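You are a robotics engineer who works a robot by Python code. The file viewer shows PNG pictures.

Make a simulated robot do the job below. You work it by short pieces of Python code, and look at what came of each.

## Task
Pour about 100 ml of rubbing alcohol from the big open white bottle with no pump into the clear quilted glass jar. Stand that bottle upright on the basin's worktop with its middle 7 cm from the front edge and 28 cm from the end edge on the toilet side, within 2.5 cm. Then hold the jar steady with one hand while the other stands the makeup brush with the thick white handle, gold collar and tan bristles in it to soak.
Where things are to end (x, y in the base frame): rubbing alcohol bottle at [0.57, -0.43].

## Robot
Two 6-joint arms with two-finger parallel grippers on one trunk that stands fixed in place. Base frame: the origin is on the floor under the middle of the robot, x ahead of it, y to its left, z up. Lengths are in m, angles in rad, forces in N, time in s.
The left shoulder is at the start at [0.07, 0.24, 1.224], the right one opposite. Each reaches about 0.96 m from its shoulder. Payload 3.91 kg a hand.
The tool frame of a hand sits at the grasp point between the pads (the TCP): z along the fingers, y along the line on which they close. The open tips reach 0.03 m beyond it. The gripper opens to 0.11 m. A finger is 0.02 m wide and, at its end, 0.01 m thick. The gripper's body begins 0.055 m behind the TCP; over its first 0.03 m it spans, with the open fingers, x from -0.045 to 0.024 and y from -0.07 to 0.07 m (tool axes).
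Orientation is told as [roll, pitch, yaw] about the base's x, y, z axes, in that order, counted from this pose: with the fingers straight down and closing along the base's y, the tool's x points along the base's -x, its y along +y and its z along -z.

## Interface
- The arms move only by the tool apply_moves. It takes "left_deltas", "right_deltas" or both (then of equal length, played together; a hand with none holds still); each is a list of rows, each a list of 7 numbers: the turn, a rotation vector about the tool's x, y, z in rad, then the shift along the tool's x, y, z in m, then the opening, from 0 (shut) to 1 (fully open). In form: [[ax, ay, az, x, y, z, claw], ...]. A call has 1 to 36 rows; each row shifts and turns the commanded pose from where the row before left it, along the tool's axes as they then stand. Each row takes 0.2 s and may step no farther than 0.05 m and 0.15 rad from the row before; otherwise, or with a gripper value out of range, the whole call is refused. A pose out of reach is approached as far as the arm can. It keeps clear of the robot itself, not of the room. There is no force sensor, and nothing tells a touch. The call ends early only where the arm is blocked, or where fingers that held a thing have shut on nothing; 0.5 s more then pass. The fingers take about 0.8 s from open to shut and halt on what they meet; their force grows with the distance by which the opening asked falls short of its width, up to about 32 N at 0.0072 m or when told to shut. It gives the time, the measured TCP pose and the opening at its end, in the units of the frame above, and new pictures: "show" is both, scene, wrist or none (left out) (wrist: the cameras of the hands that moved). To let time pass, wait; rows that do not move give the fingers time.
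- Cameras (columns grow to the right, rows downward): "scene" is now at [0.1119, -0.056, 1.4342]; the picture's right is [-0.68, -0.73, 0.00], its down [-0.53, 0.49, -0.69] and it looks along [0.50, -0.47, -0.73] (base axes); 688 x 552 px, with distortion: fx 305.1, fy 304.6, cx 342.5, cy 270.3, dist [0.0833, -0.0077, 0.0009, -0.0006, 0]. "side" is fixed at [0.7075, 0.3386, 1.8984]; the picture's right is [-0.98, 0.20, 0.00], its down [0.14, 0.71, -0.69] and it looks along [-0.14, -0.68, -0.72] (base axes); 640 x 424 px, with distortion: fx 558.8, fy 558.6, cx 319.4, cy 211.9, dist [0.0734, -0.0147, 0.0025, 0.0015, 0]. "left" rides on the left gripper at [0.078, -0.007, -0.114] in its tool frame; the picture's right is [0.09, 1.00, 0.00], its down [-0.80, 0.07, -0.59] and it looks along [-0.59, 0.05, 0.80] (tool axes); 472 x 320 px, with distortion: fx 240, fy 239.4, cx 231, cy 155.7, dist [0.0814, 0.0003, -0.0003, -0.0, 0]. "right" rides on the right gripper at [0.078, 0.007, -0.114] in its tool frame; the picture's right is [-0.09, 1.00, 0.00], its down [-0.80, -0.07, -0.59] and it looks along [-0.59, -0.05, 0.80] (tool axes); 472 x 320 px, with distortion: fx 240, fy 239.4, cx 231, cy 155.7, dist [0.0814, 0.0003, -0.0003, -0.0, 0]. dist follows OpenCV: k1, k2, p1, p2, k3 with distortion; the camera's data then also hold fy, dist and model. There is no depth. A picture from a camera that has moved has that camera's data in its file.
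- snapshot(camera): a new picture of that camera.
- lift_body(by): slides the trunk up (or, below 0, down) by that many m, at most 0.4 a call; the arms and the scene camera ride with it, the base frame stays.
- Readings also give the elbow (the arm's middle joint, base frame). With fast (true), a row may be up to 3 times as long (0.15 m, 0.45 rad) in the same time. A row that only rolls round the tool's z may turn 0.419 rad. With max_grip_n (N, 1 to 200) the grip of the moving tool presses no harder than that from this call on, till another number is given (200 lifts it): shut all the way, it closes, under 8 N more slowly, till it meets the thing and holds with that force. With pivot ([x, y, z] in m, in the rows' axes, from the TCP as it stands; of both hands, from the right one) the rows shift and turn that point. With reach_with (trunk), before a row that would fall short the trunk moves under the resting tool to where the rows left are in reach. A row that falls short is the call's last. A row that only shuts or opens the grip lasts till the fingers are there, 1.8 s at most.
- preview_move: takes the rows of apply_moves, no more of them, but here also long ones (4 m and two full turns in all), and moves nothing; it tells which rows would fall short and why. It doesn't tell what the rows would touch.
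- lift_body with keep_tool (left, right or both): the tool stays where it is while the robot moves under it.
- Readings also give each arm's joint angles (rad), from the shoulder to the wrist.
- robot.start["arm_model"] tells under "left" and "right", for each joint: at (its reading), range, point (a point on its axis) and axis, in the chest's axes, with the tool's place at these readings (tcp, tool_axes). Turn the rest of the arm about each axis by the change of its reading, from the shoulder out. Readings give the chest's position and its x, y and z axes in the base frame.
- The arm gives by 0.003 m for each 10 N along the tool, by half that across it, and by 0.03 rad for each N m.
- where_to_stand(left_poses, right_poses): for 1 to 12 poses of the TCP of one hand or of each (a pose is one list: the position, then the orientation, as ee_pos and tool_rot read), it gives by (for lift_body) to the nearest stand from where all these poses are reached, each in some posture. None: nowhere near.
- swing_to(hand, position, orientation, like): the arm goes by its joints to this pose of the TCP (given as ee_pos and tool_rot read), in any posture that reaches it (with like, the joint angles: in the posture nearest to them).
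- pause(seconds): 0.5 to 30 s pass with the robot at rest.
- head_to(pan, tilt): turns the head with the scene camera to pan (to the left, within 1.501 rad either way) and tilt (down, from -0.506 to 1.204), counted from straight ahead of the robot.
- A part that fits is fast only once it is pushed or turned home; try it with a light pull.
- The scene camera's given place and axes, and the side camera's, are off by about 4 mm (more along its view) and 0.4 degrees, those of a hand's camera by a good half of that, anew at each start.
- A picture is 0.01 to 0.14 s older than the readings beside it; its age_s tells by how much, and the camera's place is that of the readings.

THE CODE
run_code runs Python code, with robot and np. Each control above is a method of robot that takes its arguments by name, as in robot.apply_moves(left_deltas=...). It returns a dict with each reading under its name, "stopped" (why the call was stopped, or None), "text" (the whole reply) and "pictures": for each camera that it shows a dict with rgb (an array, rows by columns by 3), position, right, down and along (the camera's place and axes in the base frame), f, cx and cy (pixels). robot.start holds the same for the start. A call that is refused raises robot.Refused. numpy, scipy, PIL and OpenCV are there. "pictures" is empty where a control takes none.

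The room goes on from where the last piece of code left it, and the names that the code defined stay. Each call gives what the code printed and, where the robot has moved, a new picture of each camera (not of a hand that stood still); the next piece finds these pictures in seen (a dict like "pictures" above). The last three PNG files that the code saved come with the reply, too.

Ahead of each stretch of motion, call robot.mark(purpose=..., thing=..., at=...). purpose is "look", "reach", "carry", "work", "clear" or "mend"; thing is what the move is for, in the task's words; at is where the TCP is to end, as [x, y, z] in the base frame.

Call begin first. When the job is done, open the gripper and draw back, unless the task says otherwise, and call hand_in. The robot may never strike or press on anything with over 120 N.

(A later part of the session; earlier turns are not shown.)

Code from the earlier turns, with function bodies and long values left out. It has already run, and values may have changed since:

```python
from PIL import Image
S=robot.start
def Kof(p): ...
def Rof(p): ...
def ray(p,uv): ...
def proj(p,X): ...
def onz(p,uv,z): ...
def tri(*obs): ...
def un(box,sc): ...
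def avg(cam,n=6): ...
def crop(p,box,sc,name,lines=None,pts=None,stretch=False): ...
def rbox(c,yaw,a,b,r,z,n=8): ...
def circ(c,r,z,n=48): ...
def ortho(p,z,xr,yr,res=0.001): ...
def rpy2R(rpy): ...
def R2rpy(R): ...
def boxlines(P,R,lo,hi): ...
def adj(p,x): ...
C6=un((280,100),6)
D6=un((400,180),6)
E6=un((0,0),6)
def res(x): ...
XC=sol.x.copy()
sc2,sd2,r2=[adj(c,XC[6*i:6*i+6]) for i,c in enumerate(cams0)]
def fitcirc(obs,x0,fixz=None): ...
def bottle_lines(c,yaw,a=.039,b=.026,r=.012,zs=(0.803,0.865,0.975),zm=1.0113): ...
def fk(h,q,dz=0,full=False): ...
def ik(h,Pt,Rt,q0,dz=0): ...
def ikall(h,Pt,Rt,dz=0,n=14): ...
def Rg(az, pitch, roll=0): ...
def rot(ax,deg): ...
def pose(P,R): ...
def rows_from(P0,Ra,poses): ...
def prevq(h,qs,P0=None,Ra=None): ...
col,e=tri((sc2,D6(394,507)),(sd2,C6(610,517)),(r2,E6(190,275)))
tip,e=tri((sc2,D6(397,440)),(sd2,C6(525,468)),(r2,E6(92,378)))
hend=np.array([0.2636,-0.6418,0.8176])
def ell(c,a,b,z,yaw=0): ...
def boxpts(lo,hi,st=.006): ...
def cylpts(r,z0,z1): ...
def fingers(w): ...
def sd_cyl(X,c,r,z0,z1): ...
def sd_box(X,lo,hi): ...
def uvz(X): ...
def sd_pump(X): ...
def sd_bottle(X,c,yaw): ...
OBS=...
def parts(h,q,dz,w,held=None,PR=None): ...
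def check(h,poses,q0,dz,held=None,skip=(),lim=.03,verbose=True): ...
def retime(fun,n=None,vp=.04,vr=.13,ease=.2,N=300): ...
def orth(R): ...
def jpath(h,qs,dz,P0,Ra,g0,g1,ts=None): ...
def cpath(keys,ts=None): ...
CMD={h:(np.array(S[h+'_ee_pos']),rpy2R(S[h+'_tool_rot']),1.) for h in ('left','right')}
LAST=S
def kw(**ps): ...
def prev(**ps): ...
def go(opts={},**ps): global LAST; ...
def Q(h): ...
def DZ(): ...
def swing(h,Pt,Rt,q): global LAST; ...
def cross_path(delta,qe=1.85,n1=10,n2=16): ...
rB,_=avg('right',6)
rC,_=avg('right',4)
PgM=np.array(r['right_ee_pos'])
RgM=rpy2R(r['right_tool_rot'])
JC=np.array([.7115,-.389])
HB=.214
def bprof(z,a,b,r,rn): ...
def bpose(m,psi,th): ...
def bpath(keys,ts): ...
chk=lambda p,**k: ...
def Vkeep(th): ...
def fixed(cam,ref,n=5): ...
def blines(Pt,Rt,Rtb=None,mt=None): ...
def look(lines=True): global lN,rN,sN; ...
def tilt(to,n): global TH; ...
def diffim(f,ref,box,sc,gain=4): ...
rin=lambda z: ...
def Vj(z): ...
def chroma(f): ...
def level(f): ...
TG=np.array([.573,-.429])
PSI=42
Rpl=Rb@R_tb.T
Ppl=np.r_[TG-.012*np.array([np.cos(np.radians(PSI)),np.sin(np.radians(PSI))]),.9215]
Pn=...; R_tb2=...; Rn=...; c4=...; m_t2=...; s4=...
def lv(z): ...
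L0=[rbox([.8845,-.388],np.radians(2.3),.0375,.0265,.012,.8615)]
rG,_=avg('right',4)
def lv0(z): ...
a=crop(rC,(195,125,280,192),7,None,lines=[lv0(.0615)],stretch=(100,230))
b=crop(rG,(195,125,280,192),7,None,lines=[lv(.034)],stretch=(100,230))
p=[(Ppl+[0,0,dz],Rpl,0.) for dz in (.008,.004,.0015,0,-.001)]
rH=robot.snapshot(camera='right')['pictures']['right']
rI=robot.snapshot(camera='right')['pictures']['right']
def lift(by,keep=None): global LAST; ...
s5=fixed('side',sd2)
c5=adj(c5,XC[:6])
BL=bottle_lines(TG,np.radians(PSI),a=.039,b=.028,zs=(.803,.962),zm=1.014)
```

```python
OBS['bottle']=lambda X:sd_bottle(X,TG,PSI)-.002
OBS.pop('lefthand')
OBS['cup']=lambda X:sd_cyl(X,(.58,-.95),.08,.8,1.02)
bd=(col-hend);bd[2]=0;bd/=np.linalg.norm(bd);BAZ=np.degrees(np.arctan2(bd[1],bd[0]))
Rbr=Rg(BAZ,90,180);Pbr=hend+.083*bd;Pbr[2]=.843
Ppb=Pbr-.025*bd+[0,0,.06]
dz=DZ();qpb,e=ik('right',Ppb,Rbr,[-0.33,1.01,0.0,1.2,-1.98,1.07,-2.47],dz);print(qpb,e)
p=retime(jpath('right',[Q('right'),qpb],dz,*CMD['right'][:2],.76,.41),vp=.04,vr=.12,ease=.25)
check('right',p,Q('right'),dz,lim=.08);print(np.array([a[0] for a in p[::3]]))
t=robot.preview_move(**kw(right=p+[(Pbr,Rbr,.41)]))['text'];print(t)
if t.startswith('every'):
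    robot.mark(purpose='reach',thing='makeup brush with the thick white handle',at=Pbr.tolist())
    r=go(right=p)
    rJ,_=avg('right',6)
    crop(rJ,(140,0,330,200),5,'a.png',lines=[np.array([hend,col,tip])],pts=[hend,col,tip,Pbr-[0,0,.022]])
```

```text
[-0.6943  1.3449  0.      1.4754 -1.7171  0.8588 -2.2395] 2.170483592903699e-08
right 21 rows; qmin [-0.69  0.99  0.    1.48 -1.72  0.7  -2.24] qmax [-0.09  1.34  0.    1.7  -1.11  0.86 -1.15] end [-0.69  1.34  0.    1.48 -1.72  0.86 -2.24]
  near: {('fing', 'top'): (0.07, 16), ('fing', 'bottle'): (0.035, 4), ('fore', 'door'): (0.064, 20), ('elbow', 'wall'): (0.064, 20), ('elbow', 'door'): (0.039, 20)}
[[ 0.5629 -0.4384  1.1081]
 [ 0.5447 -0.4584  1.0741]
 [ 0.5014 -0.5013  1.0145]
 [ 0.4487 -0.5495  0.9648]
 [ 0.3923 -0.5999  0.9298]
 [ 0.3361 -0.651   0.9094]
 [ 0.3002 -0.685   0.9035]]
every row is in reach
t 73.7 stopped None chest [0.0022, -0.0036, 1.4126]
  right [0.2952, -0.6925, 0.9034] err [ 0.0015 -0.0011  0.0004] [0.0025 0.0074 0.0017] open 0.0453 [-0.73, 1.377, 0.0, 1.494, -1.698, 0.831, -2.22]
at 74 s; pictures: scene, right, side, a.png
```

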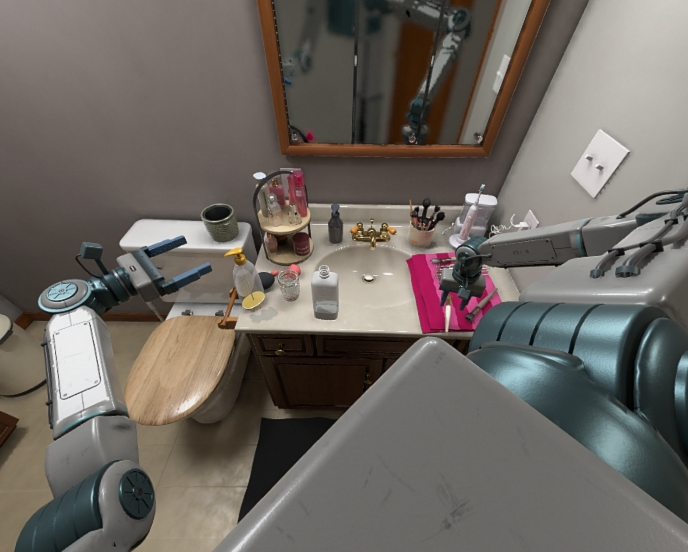

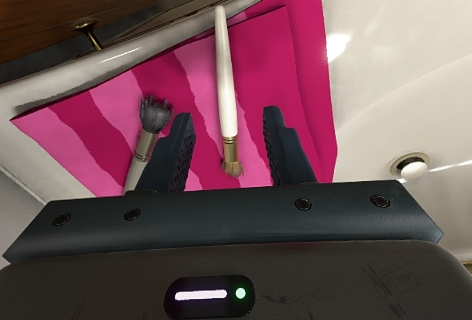

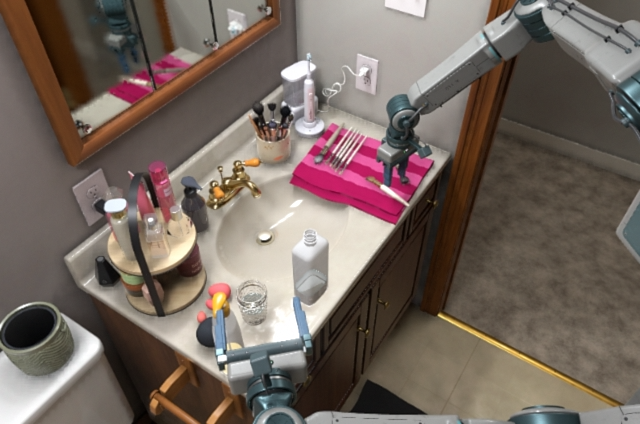

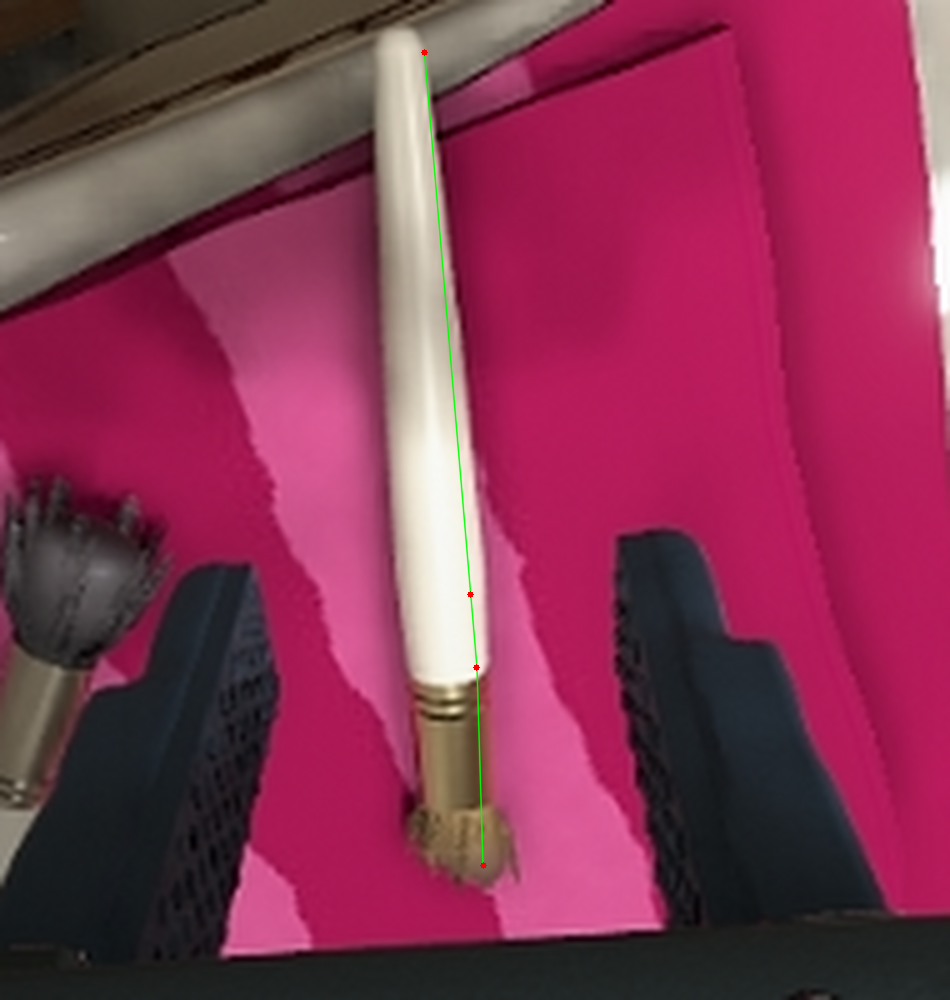

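```python
def mount(h,p,r):
    Pm_,Rm_=np.array(r[h+'_ee_pos']),rpy2R(r[h+'_tool_rot']);return Rm_.T@(p['position']-Pm_),Rof(p)@Rm_
MT={h:mount(h,S['pictures'][h],S) for h in ('left','right')};print(MT['right'],mount('right',rJ,LAST))
def atcmd(h,p,PR=None):
    Pc,Rc=CMD[h][:2] if PR is None else PR;q=dict(p);q['position']=Pc+Rc@MT[h][0];q['right'],q['down'],q['along']=MT[h][1]@Rc.T;return q
K5=un((140,0),5)
for cam in (rJ,atcmd('right',rJ)):
    print('towel',tri((cam,K5(728,27)),(sd2,C6(700,690)),(sc2,D6(275,655)),(r2,E6(581,210))))
    e1=tri((cam,K5(398,40)),(sd2,C6(772,632)),(sc2,D6(391,672)),(r2,E6(405,42)));c1=tri((cam,K5(449,682)),(sd2,C6(610,517)),(sc2,D6(394,507)),(r2,E6(190,275)))
    print(e1,c1,onz(cam,K5(398,30),.818),onz(cam,K5(449,682),.821),onz(cam,K5(465,875),.816))
```

```text
(array([ 0.0798,  0.009 , -0.1134]), array([[-0.0869,  0.9962, -0.0004],
       [-0.7999, -0.07  , -0.5961],
       [-0.5939, -0.0515,  0.8029]])) (array([ 0.0798,  0.0065, -0.1151]), array([[-0.087 ,  0.9962,  0.0006],
       [-0.8   , -0.0695, -0.5959],
       [-0.5936, -0.0523,  0.8031]]))
towel (array([ 0.3033, -0.6199,  0.8103]), [0.0017, 0.0008, 0.0013, 0.0011])
(array([ 0.2626, -0.6421,  0.8172]), [0.0028, 0.0007, 0.0012, 0.0011]) (array([ 0.3144, -0.731 ,  0.8168]), [0.0031, 0.0016, 0.0027, 0.0015]) [ 0.2593 -0.6411  0.818 ] [ 0.3116 -0.7314  0.821 ] [ 0.3383 -0.7778  0.816 ]
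towel (array([ 0.3035, -0.6182,  0.8122]), [0.0008, 0.0005, 0.0007, 0.0004])
(array([ 0.263 , -0.6402,  0.8194]), [0.0019, 0.0011, 0.0005, 0.001]) (array([ 0.3144, -0.7284,  0.8188]), [0.0016, 0.0009, 0.0021, 0.0007]) [ 0.2609 -0.6385  0.818 ] [ 0.3125 -0.7281  0.821 ] [ 0.3391 -0.7744  0.816 ]
at 74 s; pictures: none, as the robot has not moved
```

```python
MT['right']=(np.array([.0785,.007,-.114]),MT['right'][1]);MT['left']=(np.array([.078,-.007,-.114]),MT['left'][1])
hend=np.array([.2605,-.640,.818]);col=np.array([.312,-.729,.819])
bd=(col-hend);bd[2]=0;bd/=np.linalg.norm(bd);BAZ=np.degrees(np.arctan2(bd[1],bd[0]))
Rbr=Rg(BAZ,90,180);Pbr=col-.018*bd;Pbr[2]=.843
p=retime(cpath([CMD['right'],(Pbr+[0,0,.02],Rbr,.36),(Pbr,Rbr,.36)]),n=7,ease=.35)
r=go(right=p)
rK,_=avg('right',6);s6=fixed('side',sd2)
crop(rK,(140,0,330,200),5,'a.png');crop(s6,(350,140,430,220),10,'b.png')
```

```text
t 75.6 stopped None chest [0.0022, -0.0036, 1.4126]
  right [0.3032, -0.7134, 0.8443] err [0.0002 0.     0.0013] [0.003  0.0029 0.0002] open 0.0393 [-0.391, 1.066, 0.0, 1.262, -1.937, 1.051, -2.407]
at 76 s; pictures: scene, right, side, a.png, b.png
```

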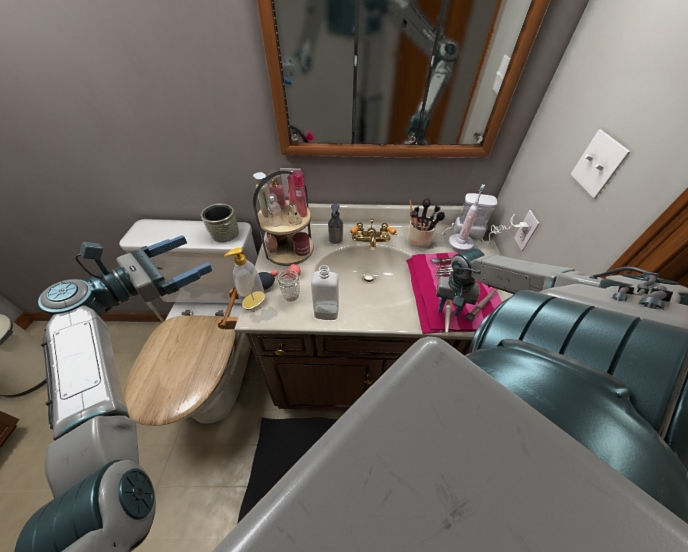

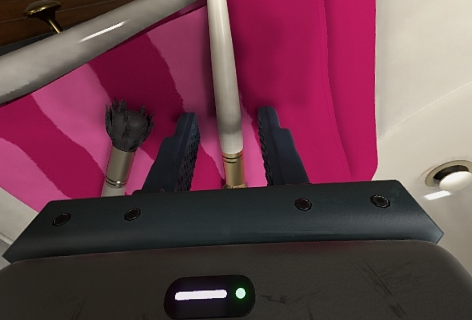

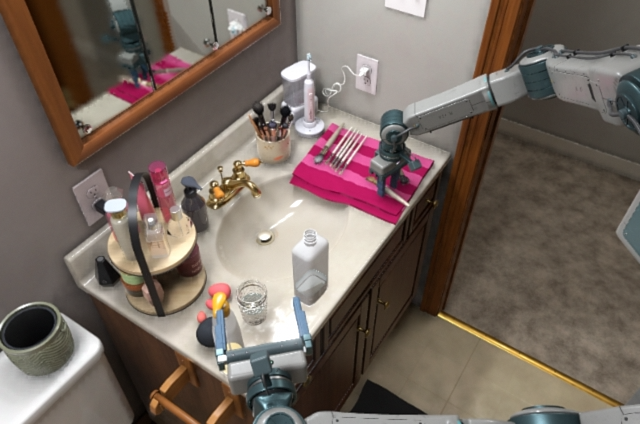

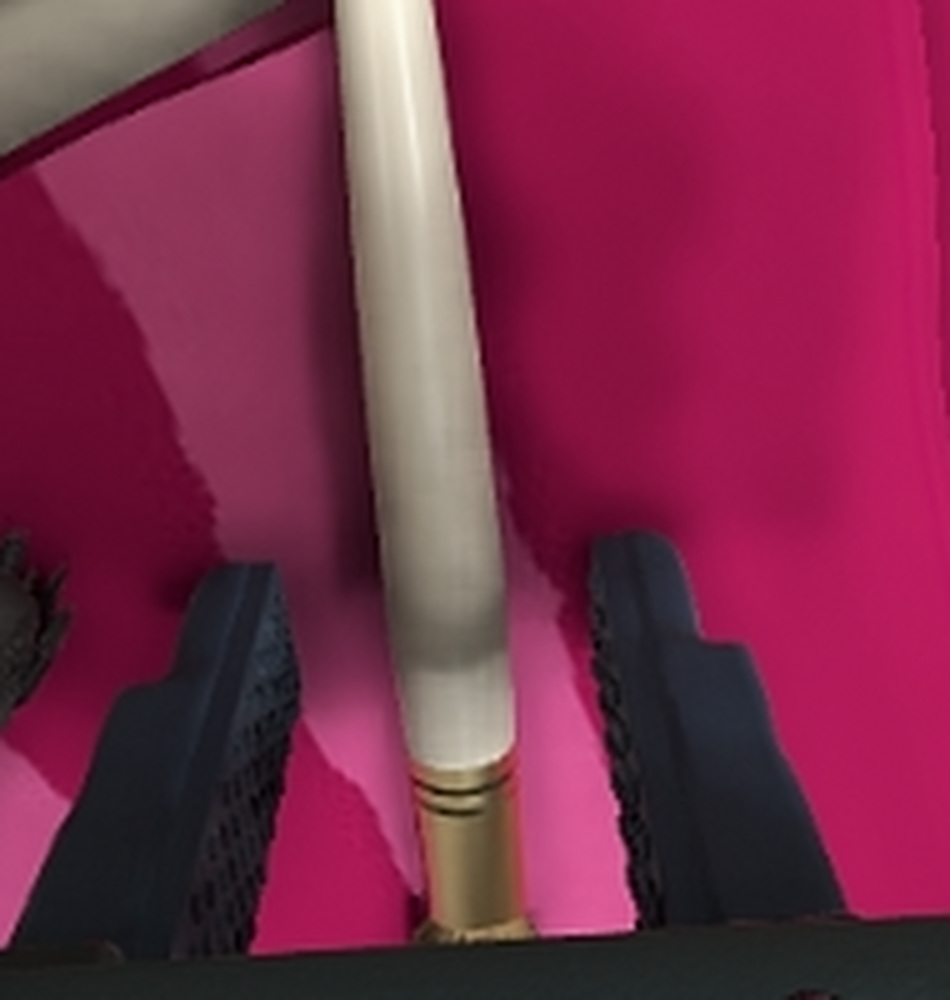

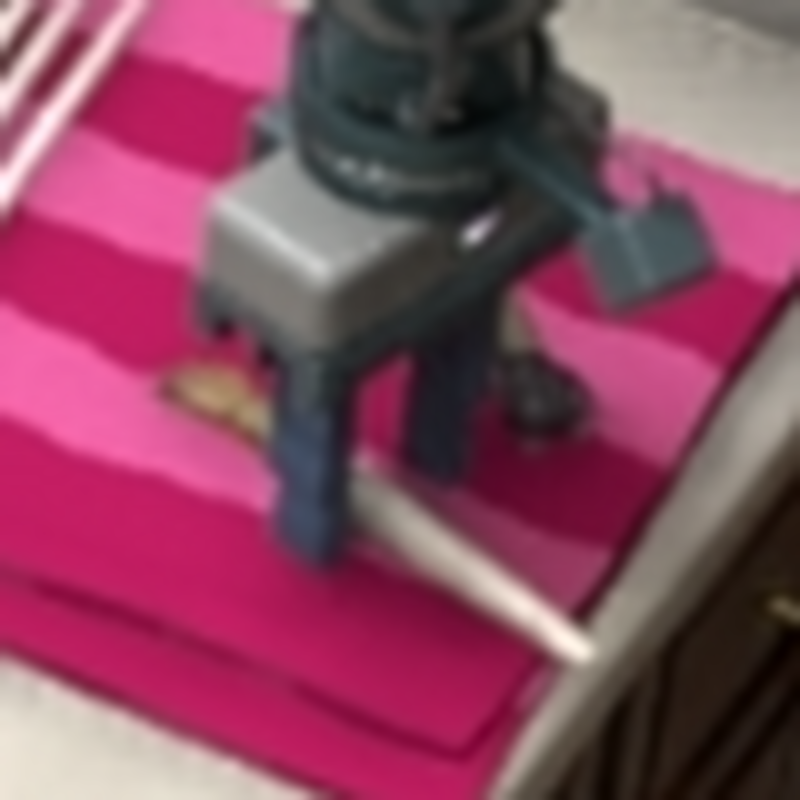

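```python
cJ=atcmd('right',rJ,(Ppb,Rg(-58.711,90,180)));cK=atcmd('right',rK)
top,e=tri((cJ,K5(447,685)),(cK,K5(461,768)));print('collar top',top,e)
print('towel',tri((cJ,K5(168,258)),(cK,K5(33,166))))
if top[2]-.008>Pbr[2]-.03+.003:
    r=go(opts=dict(max_grip_n=18),right=[(Pbr,Rbr,0.)])
    rL,_=avg('right',4);crop(rL,(140,0,330,200),5,'a.png')
```

```text
collar top [ 0.3118 -0.7311  0.8213] [0.0003, 0.0003]
towel (array([ 0.2396, -0.6848,  0.8114]), [0.0001, 0.0001])
at 76 s; pictures: none, as the robot has not moved
```

```python
w=.0393
FL=boxlines(Pbr,Rbr,(-.01,w/2,0),(.01,w/2+.01,.03))+boxlines(Pbr,Rbr,(-.01,-w/2-.01,0),(.01,-w/2,.03))
a=crop(s6,(362,168,414,210),18,'a.png',lines=FL+[np.array([hend,col])])
M10=un((350,140),10)
def plane(p,u1,u2):
    o,d1=ray(p,u1);_,d2=ray(p,u2);n=np.cross(d1,d2);return o,n/np.linalg.norm(n)
o,n=plane(cK,K5(385,0),K5(462,755))
G=s5['rgb'][...,1].astype(float)
for x in range(383,408,3):
    y0=int(round(186+(x-381.5)*.71));ys=np.arange(y0-6,y0+7);wv=np.clip(G[ys,x]-150,0,None);yc=(wv*ys).sum()/wv.sum()
    oo,d=ray(sd2,(x,yc));X=oo+d*((o-oo)@n)/(d@n);print(x,round(yc,2),X)
```

```text
383 186.77 [ 0.3093 -0.7264  0.8146]
386 188.59 [ 0.3037 -0.7164  0.8159]
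389 190.77 [ 0.2979 -0.7065  0.8159]
392 193.02 [ 0.2922 -0.6966  0.8156]
395 195.05 [ 0.2867 -0.6869  0.8161]
398 197.23 [ 0.2811 -0.6772  0.816 ]
401 199.46 [ 0.2755 -0.6676  0.8158]
404 201.52 [ 0.27   -0.6581  0.8162]
407 203.91 [ 0.2645 -0.6486  0.8153]
at 76 s; pictures: a.png
```

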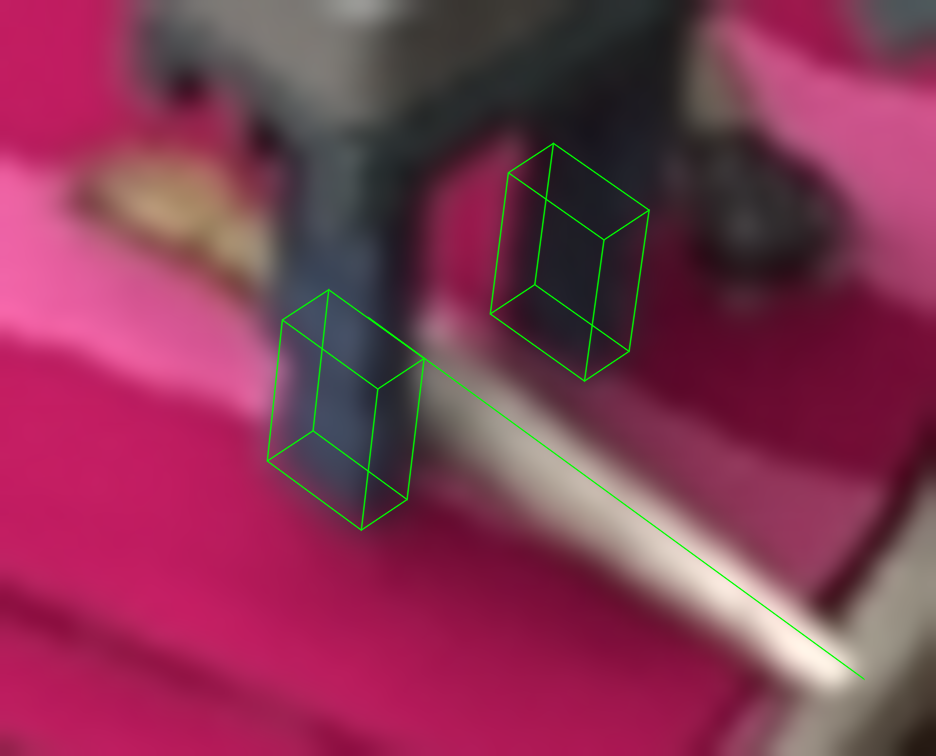

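```python
Pbr=Pbr+[0,0,-.004]
r=go(opts=dict(max_grip_n=18),right=[(Pbr,Rbr,.36),(Pbr,Rbr,0.)])
rL,_=avg('right',4);crop(rL,(140,0,330,200),5,'a.png')
```

```text
t 77.5 stopped None chest [0.0021, -0.0035, 1.4126]
  right [0.3025, -0.7139, 0.8406] err [-0.0005 -0.0005  0.0016] [0.003  0.0029 0.0002] open 0.0141 [-0.382, 1.056, 0.0, 1.253, -1.946, 1.052, -2.414]
at 78 s; pictures: scene, right, side, a.png
```

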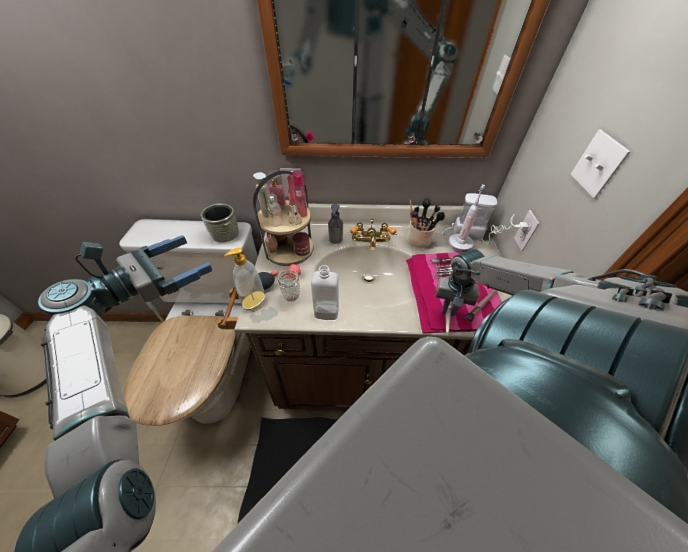

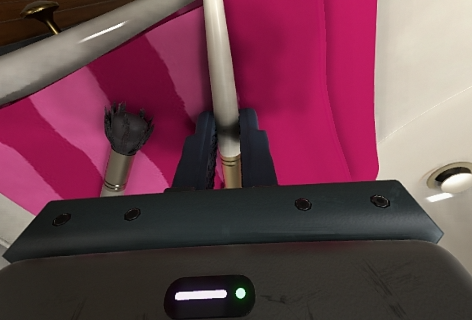

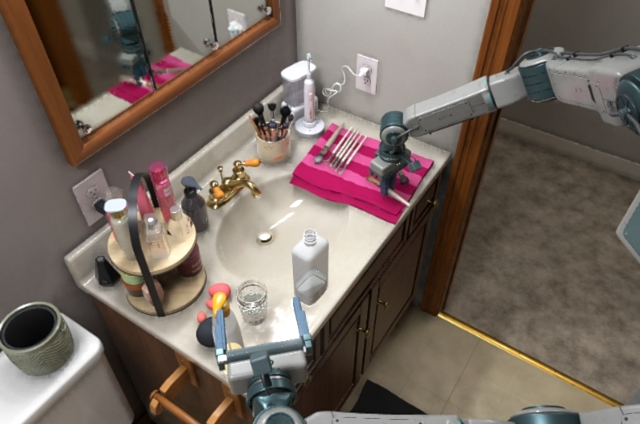

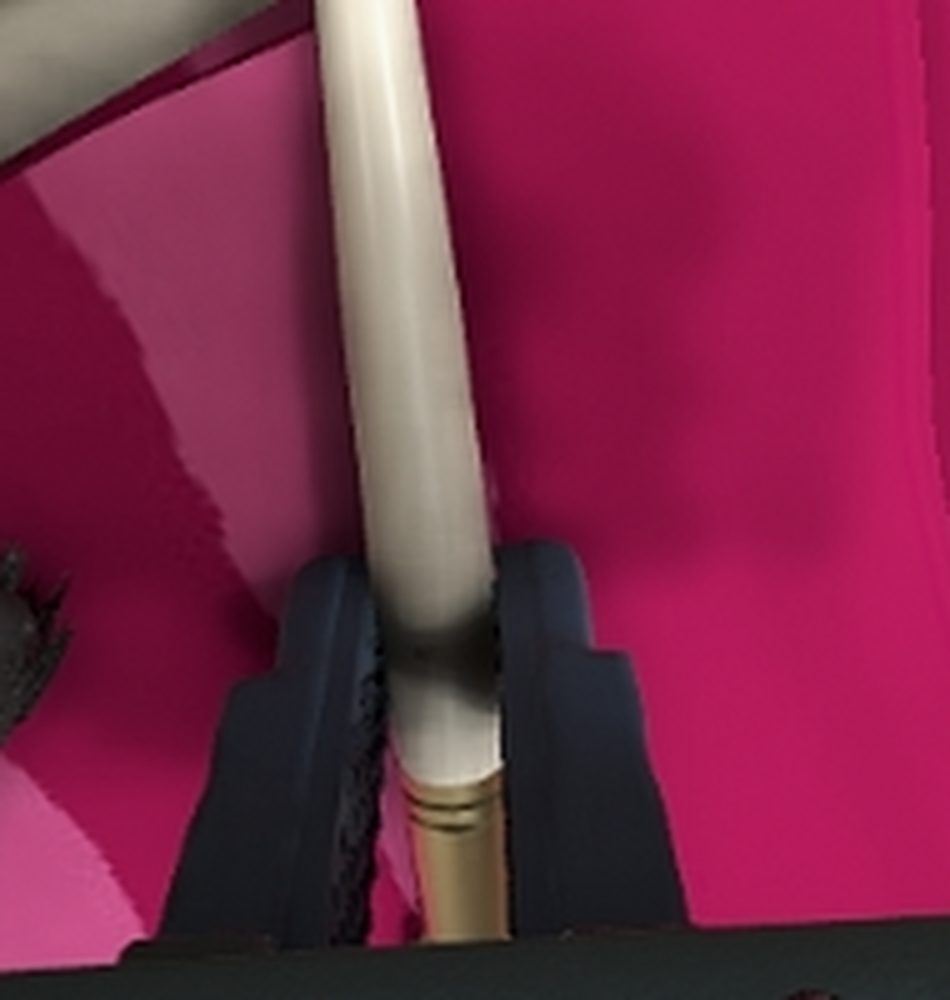

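```python
KJ=np.array([.688,-.272]);BETA=15;LB=.127;ZL=.02
def lpose(tipp,az,pitch,beta=BETA,lb=LB,zl=ZL):
    Rt=Rg(az,pitch);b=np.radians(beta);return np.array(tipp)-Rt@np.array([-lb*np.cos(b),0,zl+lb*np.sin(b)]),Rt
q1lim=lambda q0:max(-.4014,-.29-.3*(q0-.6))
for dz_ in (0,-.03,-.06):
  for az in (-92,-98,-104):
    out=[]
    for tp,pt in [([*(KJ+[0,-.006]),.809],0),([*(KJ+[0,-.002]),.86],-4),([*(KJ+[0,.003]),.91],-8)]:
        Pt,Rt=lpose(tp,az,pt);q,e=ik('left',Pt,Rt,[.95,-.38,0,.5,1.4,-1.3,1.3],dz_);out.append((q[[0,1,3]].round(2).tolist(),round(q[1]-q1lim(q[0]),3),round(e,3)))
    print(dz_,az,out)
Rlh=Rg(-92,0);Plh=np.array([.715,-.15,1.29]);dz=DZ()
q,e=ik('left',Plh,Rlh,Q('left'),dz);print(q,q[1]-q1lim(q[0]))
Gp=Plh+ZL*Rlh[:,2];db=Rlh@np.array([-np.cos(np.radians(BETA)),0,np.sin(np.radians(BETA))])
zr=Rg(22,0)[:,2];zr=zr-db*(zr@db);zr/=np.linalg.norm(zr);Rrh=np.c_[-db,np.cross(zr,-db),zr];Prh=Gp+.055*db-.024*zr
qh,e=ik('right',Prh,Rrh,[.3,0,0,1.8,-2.4,.7,-.3],dz);print(Prh,qh,e)
for Pt,az in [(np.r_[JC,.85],-42),(np.r_[KJ,.85],-20),(np.r_[KJ,.85],-28)]:
    Rt=Rg(az,20);Pt=Pt-.014*Rt[:,2];check('right',[(Pt,Rt,.58)],[0.34,0.04,0.0,1.49,-0.88,-0.98,-2.18],-.04,skip=('jar',),lim=.05)
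```

```text
0 -92 [([0.81, -0.4, 0.64], np.float64(-0.047), np.float64(0.0)), ([0.78, -0.4, 0.79], np.float64(-0.055), np.float64(0.0)), ([0.78, -0.4, 0.89], np.float64(-0.056), np.float64(0.0))]
0 -98 [([0.98, -0.38, 0.34], np.float64(0.024), np.float64(0.0)), ([0.91, -0.38, 0.57], np.float64(0.005), np.float64(0.0)), ([0.89, -0.38, 0.71], np.float64(0.001), np.float64(0.0))]
0 -104 [([1.11, -0.37, 0.1], np.float64(0.031), np.float64(0.013)), ([1.16, -0.36, 0.1], np.float64(0.042), np.float64(0.002)), ([1.04, -0.36, 0.42], np.float64(0.045), np.float64(0.0))]
-0.03 -92 [([0.82, -0.4, 0.7], np.float64(-0.045), np.float64(0.006)), ([0.81, -0.4, 0.83], np.float64(-0.05), np.float64(0.006)), ([0.8, -0.4, 0.93], np.float64(-0.051), np.float64(0.004))]
-0.03 -98 [([0.93, -0.39, 0.52], np.float64(-0.002), np.float64(0.0)), ([0.9, -0.39, 0.67], np.float64(-0.009), np.float64(0.0)), ([0.89, -0.38, 0.78], np.float64(-0.007), np.float64(0.0))]
-0.03 -104 [([1.15, -0.37, 0.1], np.float64(0.027), np.float64(0.005)), ([1.07, -0.37, 0.36], np.float64(0.033), np.float64(0.0)), ([1.02, -0.36, 0.53], np.float64(0.037), np.float64(0.0))]
-0.06 -92 [([0.84, -0.4, 0.74], np.float64(-0.039), np.float64(0.013)), ([0.83, -0.4, 0.86], np.float64(-0.042), np.float64(0.012)), ([0.83, -0.4, 0.96], np.float64(-0.041), np.float64(0.009))]
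-0.06 -98 [([0.91, -0.4, 0.63], np.float64(-0.017), np.float64(0.0)), ([0.9, -0.4, 0.75], np.float64(-0.018), np.float64(0.0)), ([0.9, -0.39, 0.84], np.float64(-0.012), np.float64(0.0))]
-0.06 -104 [([1.11, -0.38, 0.26], np.float64(0.02), np.float64(0.0)), ([1.04, -0.38, 0.49], np.float64(0.023), np.float64(0.0)), ([1.03, -0.37, 0.62], np.float64(0.029), np.float64(0.0))]
[ 0.8864 -0.3331  0.      1.0182  1.2971 -1.4311  1.9276] 0.042830761879000645
[ 0.6915 -0.1926  1.2393] [ 0.3525  0.0674  0.      1.9401 -2.6293  0.8756 -0.5602] 2.9451681588094716e-08
right 1 rows; qmin [ 0.34  0.05  0.    1.61 -0.78 -1.02 -2.33] qmax [ 0.34  0.05  0.    1.61 -0.78 -1.02 -2.33] end [ 0.34  0.05  0.    1.61 -0.78 -1.02 -2.33]
  near: {('body', 'top'): (0.048, 0), ('body', 'pump'): (0.035, 0), ('body', 'bottle'): (0.021, 0), ('box', 'top'): (0.028, 0), ('flange', 'bottle'): (0.046, 0), ('fing', 'top'): (0.033, 0), ('fing', 'pump'): (0.034, 0), ('fing', 'sponge'): (0.024, 0), ('fing', 'bottle'): (0.035, 0)}
right 1 rows; qmin [ 0.2  -0.09  0.    1.8  -0.52 -0.84 -2.74] qmax [ 0.2  -0.09  0.    1.8  -0.52 -0.84 -2.74] end [ 0.2  -0.09  0.    1.8  -0.52 -0.84 -2.74]
  near: {('body', 'top'): (0.048, 0), ('box', 'top'): (0.037, 0), ('fing', 'top'): (0.033, 0), ('fing', 'pump'): (0.031, 0)}
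right 1 rows; qmin [ 0.23 -0.16  0.    1.76 -0.73 -0.88 -2.59] qmax [ 0.23 -0.16  0.    1.76 -0.73 -0.88 -2.59] end [ 0.23 -0.16  0.    1.76 -0.73 -0.88 -2.59]
  near: {('box', 'top'): (0.042, 0), ('fing', 'top'): (0.033, 0), ('fing', 'pump'): (0.025, 0)}
at 78 s; pictures: none, as the robot has not moved
```

```python
BETA=17;KJ=np.array([.690,-.270])
db=Rlh@np.array([-np.cos(np.radians(BETA)),0,np.sin(np.radians(BETA))])
zr=Rg(26,0)[:,2];zr=zr-db*(zr@db);zr/=np.linalg.norm(zr);Rrh=np.c_[-db,np.cross(zr,-db),zr];Prh=Gp+.055*db-.024*zr
Pre=Prh+.045*Rlh[:,2]
heldR=np.vstack([circ([0,0],r_,z,10) for z,r_ in zip(np.linspace(-.072,.085,20),np.interp(np.linspace(0,1,20),[0,.15,.2,.5,1],[.013,.012,.008,.008,.004]))])[:,[2,0,1]]+[0,0,.024]
dz=DZ();q0_=Q('right')
q1_,e=ik('right',Pbr+[.004,.008,.04],Rbr,q0_,dz);q3_,e=ik('right',Pre,Rrh,qh,dz)
q2_=(q1_+q3_)/2+np.array([0,.05,0,.3,0,0,0])
pR=retime(jpath('right',[q0_,q1_,q2_,q3_],dz,*CMD['right'][:2],0,0,ts=[0,.12,.55,1]),vp=.035,vr=.11,ease=.25)
check('right',[(a,b,.13) for a,b,g_ in pR],q0_,dz,held=heldR,lim=.07);print(np.array([a[0] for a in pR]))
pL=retime(cpath([CMD['left'],(Plh,Rlh,.36)]),n=len(pR)-6,ease=.3)+[(Plh,Rlh,.36)]*6
t=robot.preview_move(**kw(right=pR+[(Prh,Rrh,0)],left=pL+[pL[-1]]))['text'];print(t)
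```

```text
right 33 rows; qmin [-0.45  0.26  0.    1.23 -2.43  0.87 -2.43] qmax [ 0.36  1.15  0.    1.93 -1.87  1.06 -0.57] end [ 0.36  0.26  0.    1.92 -2.43  0.87 -0.57]
  near: {('body', 'bottle'): (0.067, 14), ('box', 'bottle'): (0.063, 19), ('fing', 'top'): (0.009, 0), ('fing', 'bottle'): (0.002, 15), ('elbow', 'door'): (0.063, 4), ('held', 'top'): (0.002, 0), ('held', 'bottle'): (-0.013, 17)}
[[ 0.3025 -0.7143  0.8409]
 [ 0.3011 -0.7166  0.8466]
 [ 0.2998 -0.7194  0.8567]
 [ 0.3024 -0.717   0.8704]
 [ 0.3122 -0.7025  0.8763]
 [ 0.3251 -0.6836  0.8791]
 [ 0.3405 -0.6614  0.8826]
 [ 0.3582 -0.6359  0.8876]
 [ 0.3774 -0.6083  0.8947]
 [ 0.3965 -0.5811  0.9036]
 [ 0.4152 -0.5543  0.9145]
 [ 0.4336 -0.5281  0.9273]
 [ 0.4515 -0.5026  0.9419]
 [ 0.469  -0.4778  0.9584]
 [ 0.4861 -0.454   0.9765]
 [ 0.5029 -0.4312  0.9961]
 [ 0.5198 -0.4096  1.017 ]
 [ 0.5377 -0.3901  1.0384]
 [ 0.5553 -0.3768  1.0546]
 [ 0.5721 -0.365   1.0697]
 [ 0.5883 -0.3526  1.0857]
 [ 0.6039 -0.3398  1.1027]
 [ 0.6189 -0.3265  1.1206]
 [ 0.6331 -0.3128  1.1393]
 [ 0.6464 -0.2988  1.1588]
 [ 0.6579 -0.2857  1.1771]
 [ 0.6673 -0.2741  1.1935]
 [ 0.6748 -0.2641  1.2076]
 [ 0.6807 -0.2557  1.2194]
 [ 0.6851 -0.2492  1.2286]
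 [ 0.6881 -0.2445  1.2353]
 [ 0.6899 -0.2416  1.2393]
 [ 0.6904 -0.2407  1.2406]]
every row is in reach
at 78 s; pictures: scene, side
```

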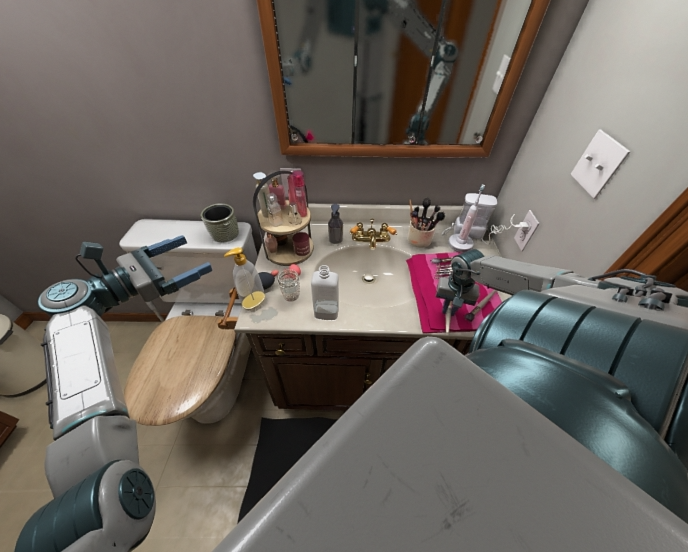

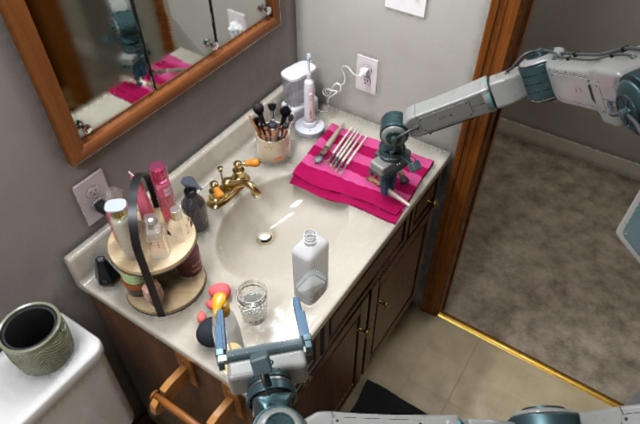

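```python
Rv=fk('right',q1_+(q3_-q1_)*.68+np.array([0,.05,0,.25,0,0,0]),dz)[1]
q2_,e=ik('right',np.array([.54,-.44,1.16]),orth(Rv),q2_,dz);print(q2_,e)
q1_,e=ik('right',Pbr+[.002,.004,.025],Rbr,q0_,dz)
pR=retime(jpath('right',[q0_,q1_,q2_,q3_],dz,*CMD['right'][:2],0,0,ts=[0,.06,.62,1]),vp=.035,vr=.11,ease=.25)
check('right',[(a,b,.13) for a,b,g_ in pR],q0_,dz,held=heldR,lim=.08);print(np.array([a[0] for a in pR[:8]]))
pL=retime(cpath([CMD['left'],(Plh,Rlh,.36)]),n=len(pR)-8,ease=.3)+[(Plh,Rlh,.36)]*8
t=robot.preview_move(**kw(right=pR+[(Prh,Rrh,0)],left=pL+[pL[-1]]))['text'];print(t)
dmin=min(OBS['bottle'](heldR@b.T+a).min() for a,b,g_ in pR);print(dmin)
if t.startswith('every') and dmin>.04 and len(pR)<=36:
    robot.mark(purpose='carry',thing='makeup brush with the thick white handle',at=Prh.tolist())
    r=go(right=pR,left=pL)
```

```text
[-0.368   1.4192  0.      1.9974 -1.7749  0.1967 -0.9948] 2.960221907679973e-10
right 34 rows; qmin [-0.41  0.26  0.    1.23 -2.43  0.21 -2.43] qmax [ 0.36  1.4   0.    1.99 -1.75  1.06 -0.57] end [ 0.36  0.26  0.    1.92 -2.43  0.87 -0.57]
  near: {('fing', 'top'): (0.009, 0), ('fing', 'bottle'): (0.071, 16), ('fore', 'door'): (0.069, 17), ('elbow', 'wall'): (0.068, 16), ('elbow', 'door'): (0.044, 17), ('held', 'top'): (0.002, 0), ('held', 'bottle'): (0.056, 14)}
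[[ 0.3028 -0.7136  0.8411]
 [ 0.3014 -0.714   0.847 ]
 [ 0.3034 -0.7132  0.8566]
 [ 0.3136 -0.7104  0.8662]
 [ 0.3275 -0.7059  0.8772]
 [ 0.3446 -0.6991  0.89  ]
 [ 0.3645 -0.6896  0.9044]
 [ 0.3868 -0.6768  0.9208]]
every row is in reach
0.05613679113798178
t 85.4 stopped None chest [0.0037, -0.0016, 1.4133]
  right [0.689, -0.24, 1.2422] err [-0.0014  0.0007  0.0016] [ 0.0009 -0.0017  0.0013] open 0.014 [0.36, 0.253, 0.0, 1.934, -2.438, 0.881, -0.564]
  left [0.7166, -0.1496, 1.2902] err [0.0016 0.0004 0.0002] [ 0.0041  0.0025 -0.0009] open 0.039 [0.881, -0.332, 0.0, 1.04, 1.293, -1.44, 1.941]
at 85 s; pictures: scene, right, left, side
```

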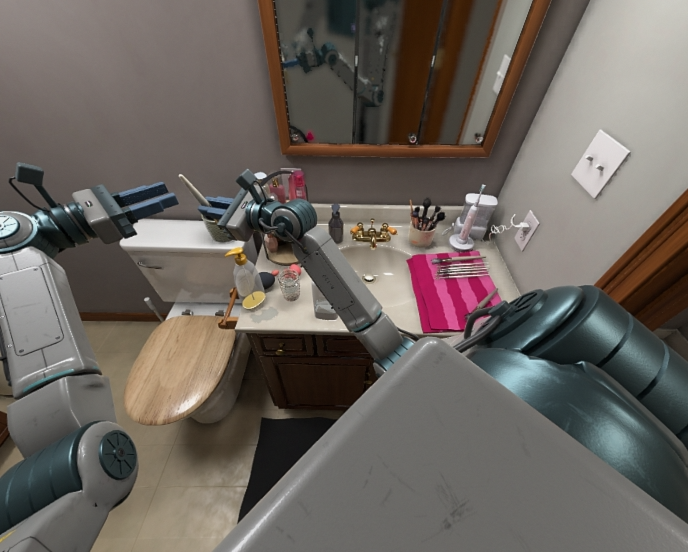

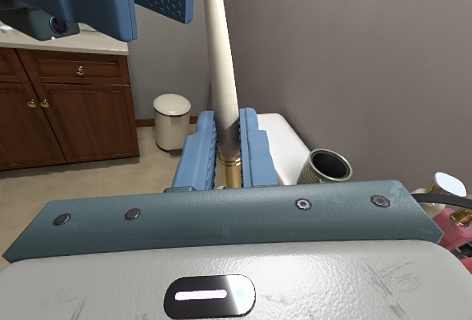

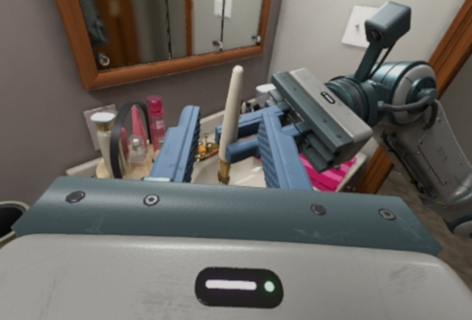

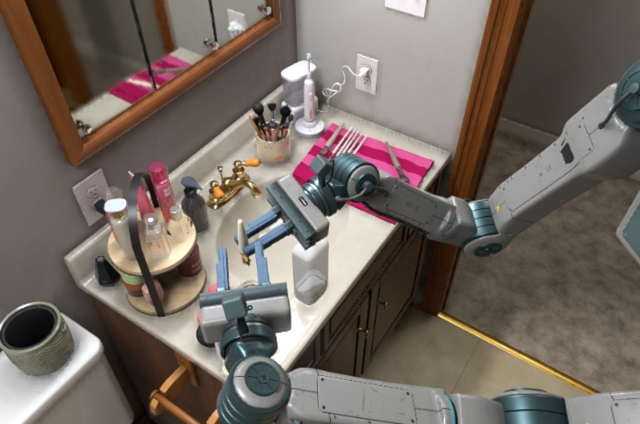

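```python
lM=atcmd('left',avg('left',6)[0]);rM=atcmd('right',avg('right',4)[0]);sM=fixed('side',sd2);cM=adj(avg('scene',4)[0],XC[:6])
Pn,Rn=CMD['right'][:2];ax=np.array([Pn+Rn@[x,0,.024] for x in (.085,-.018,-.072)])
w=.039
def flines(Pt,Rt,w): return boxlines(Pt,Rt,(-.01,w/2,-.02),(.01,w/2+.01,.03))+boxlines(Pt,Rt,(-.01,-w/2-.01,-.02),(.01,-w/2,.03))
Ls=flines(Plh,Rlh,w)+[ax]
crop(lM,(150,50,330,200),6,'a.png',lines=Ls+flines(Pn,Rn,.014),pts=ax);crop(rM,(90,0,300,200),5,'b.png',lines=Ls,pts=ax)
Image.fromarray(np.hstack([crop(sM,(205,205,285,285),8,None,lines=[ax],pts=ax),crop(cM,(160,160,240,240),8,None,lines=[ax],pts=ax)])).save('c.png')
```

```text
at 85 s; pictures: a.png, b.png, c.png
```

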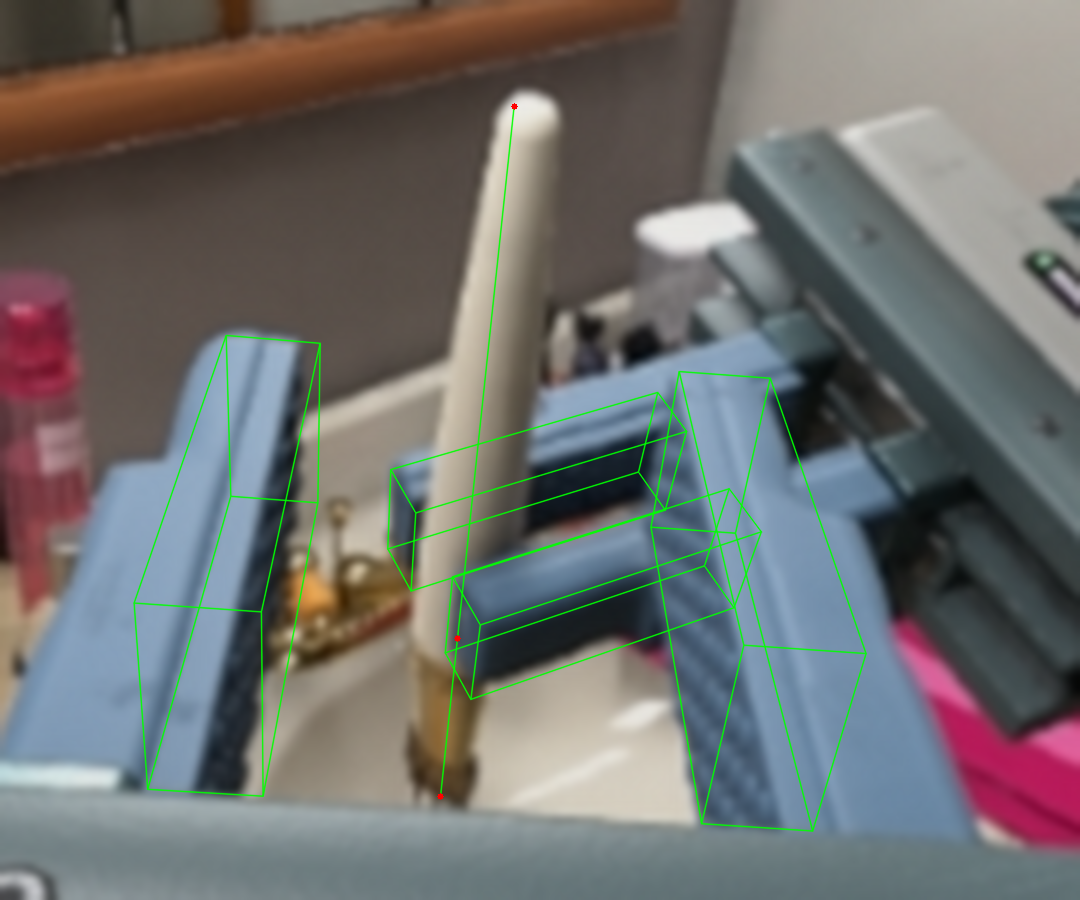

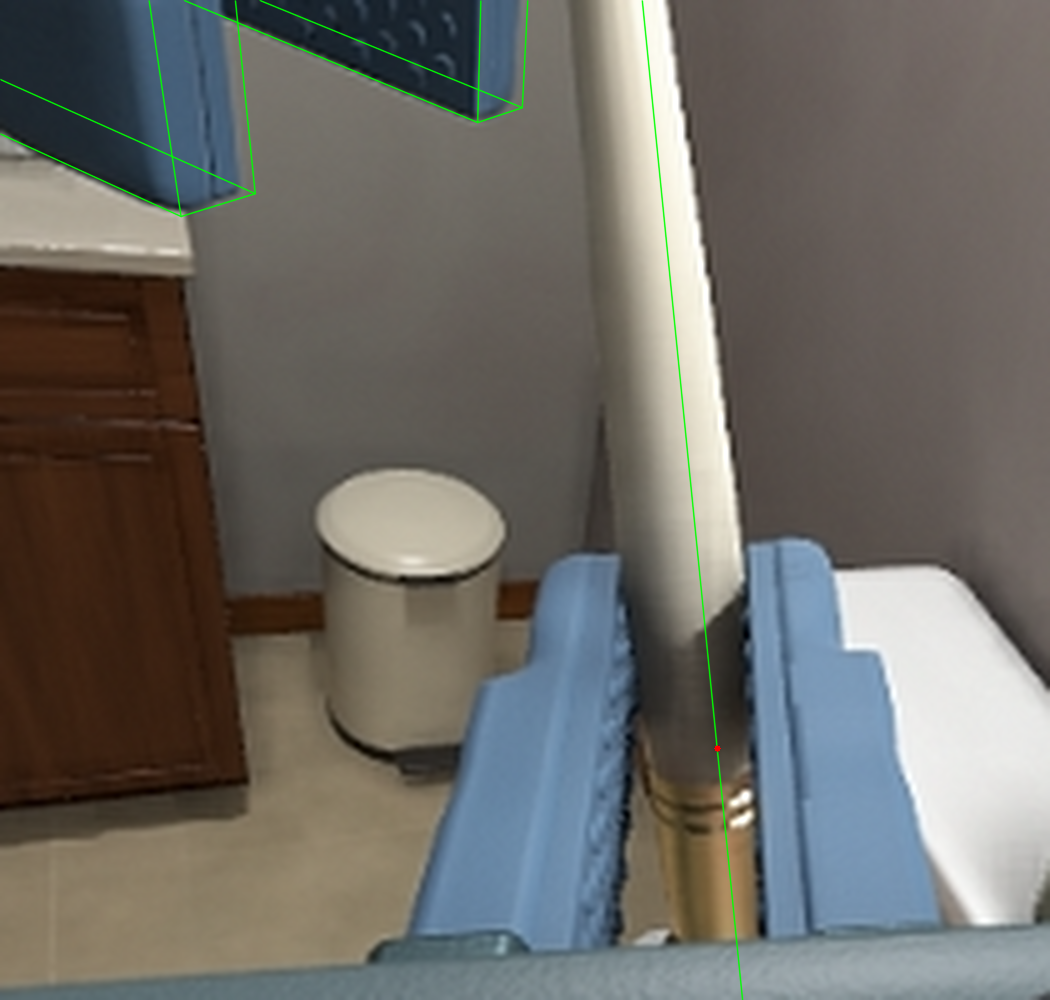

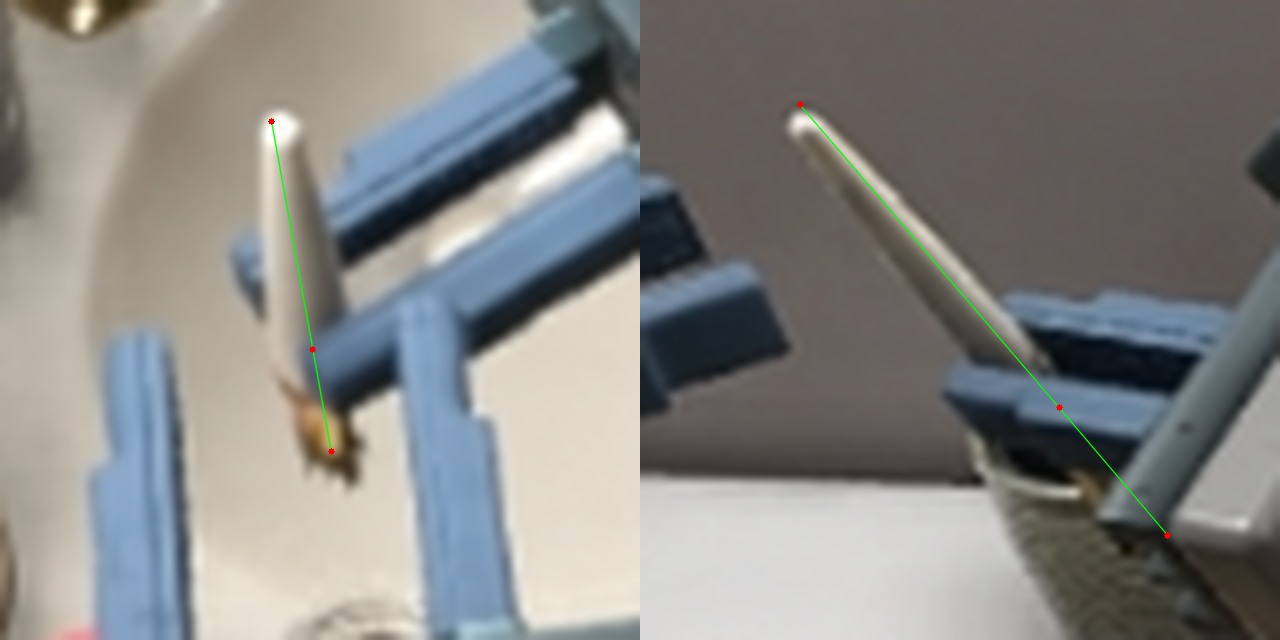

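```python
Prh2=Prh+[.003,-.001,0]
p=retime(cpath([CMD['right'],(Prh2,Rrh,0)]),n=5,ease=.35)
r=go(right=p)
lN0=atcmd('left',avg('left',3)[0]);rN0=atcmd('right',avg('right',3)[0])
robot.mark(purpose='reach',thing='makeup brush with the thick white handle',at=Plh.tolist())
r=go(opts=dict(max_grip_n=18),left=[(Plh,Rlh,0.)])
lN1=atcmd('left',avg('left',3)[0]);rN1=atcmd('right',avg('right',3)[0])
Image.fromarray(np.hstack([crop(f,(160,50,310,200),4,None) for f in (lN0,lN1)])).save('a.png')
Image.fromarray(np.hstack([crop(f,(140,0,290,190),4,None) for f in (rN0,rN1)])).save('b.png')
```

```text
t 86.7 stopped None chest [0.0038, -0.0011, 1.4133]
  right [0.6944, -0.1965, 1.241] err [-0.0006  0.0002  0.0004] [ 0.0008 -0.0022  0.0004] open 0.014 [0.375, 0.108, 0.0, 1.936, -2.548, 0.927, -0.606]
t 88.7 stopped None chest [0.0038, -0.0013, 1.4133]
  left [0.7167, -0.1493, 1.2903] err [0.0017 0.0007 0.0003] [ 0.0011  0.0014 -0.0019] open 0.0099 [0.881, -0.332, 0.0, 1.04, 1.295, -1.44, 1.941]
at 89 s; pictures: scene, right, left, side, a.png, b.png
```

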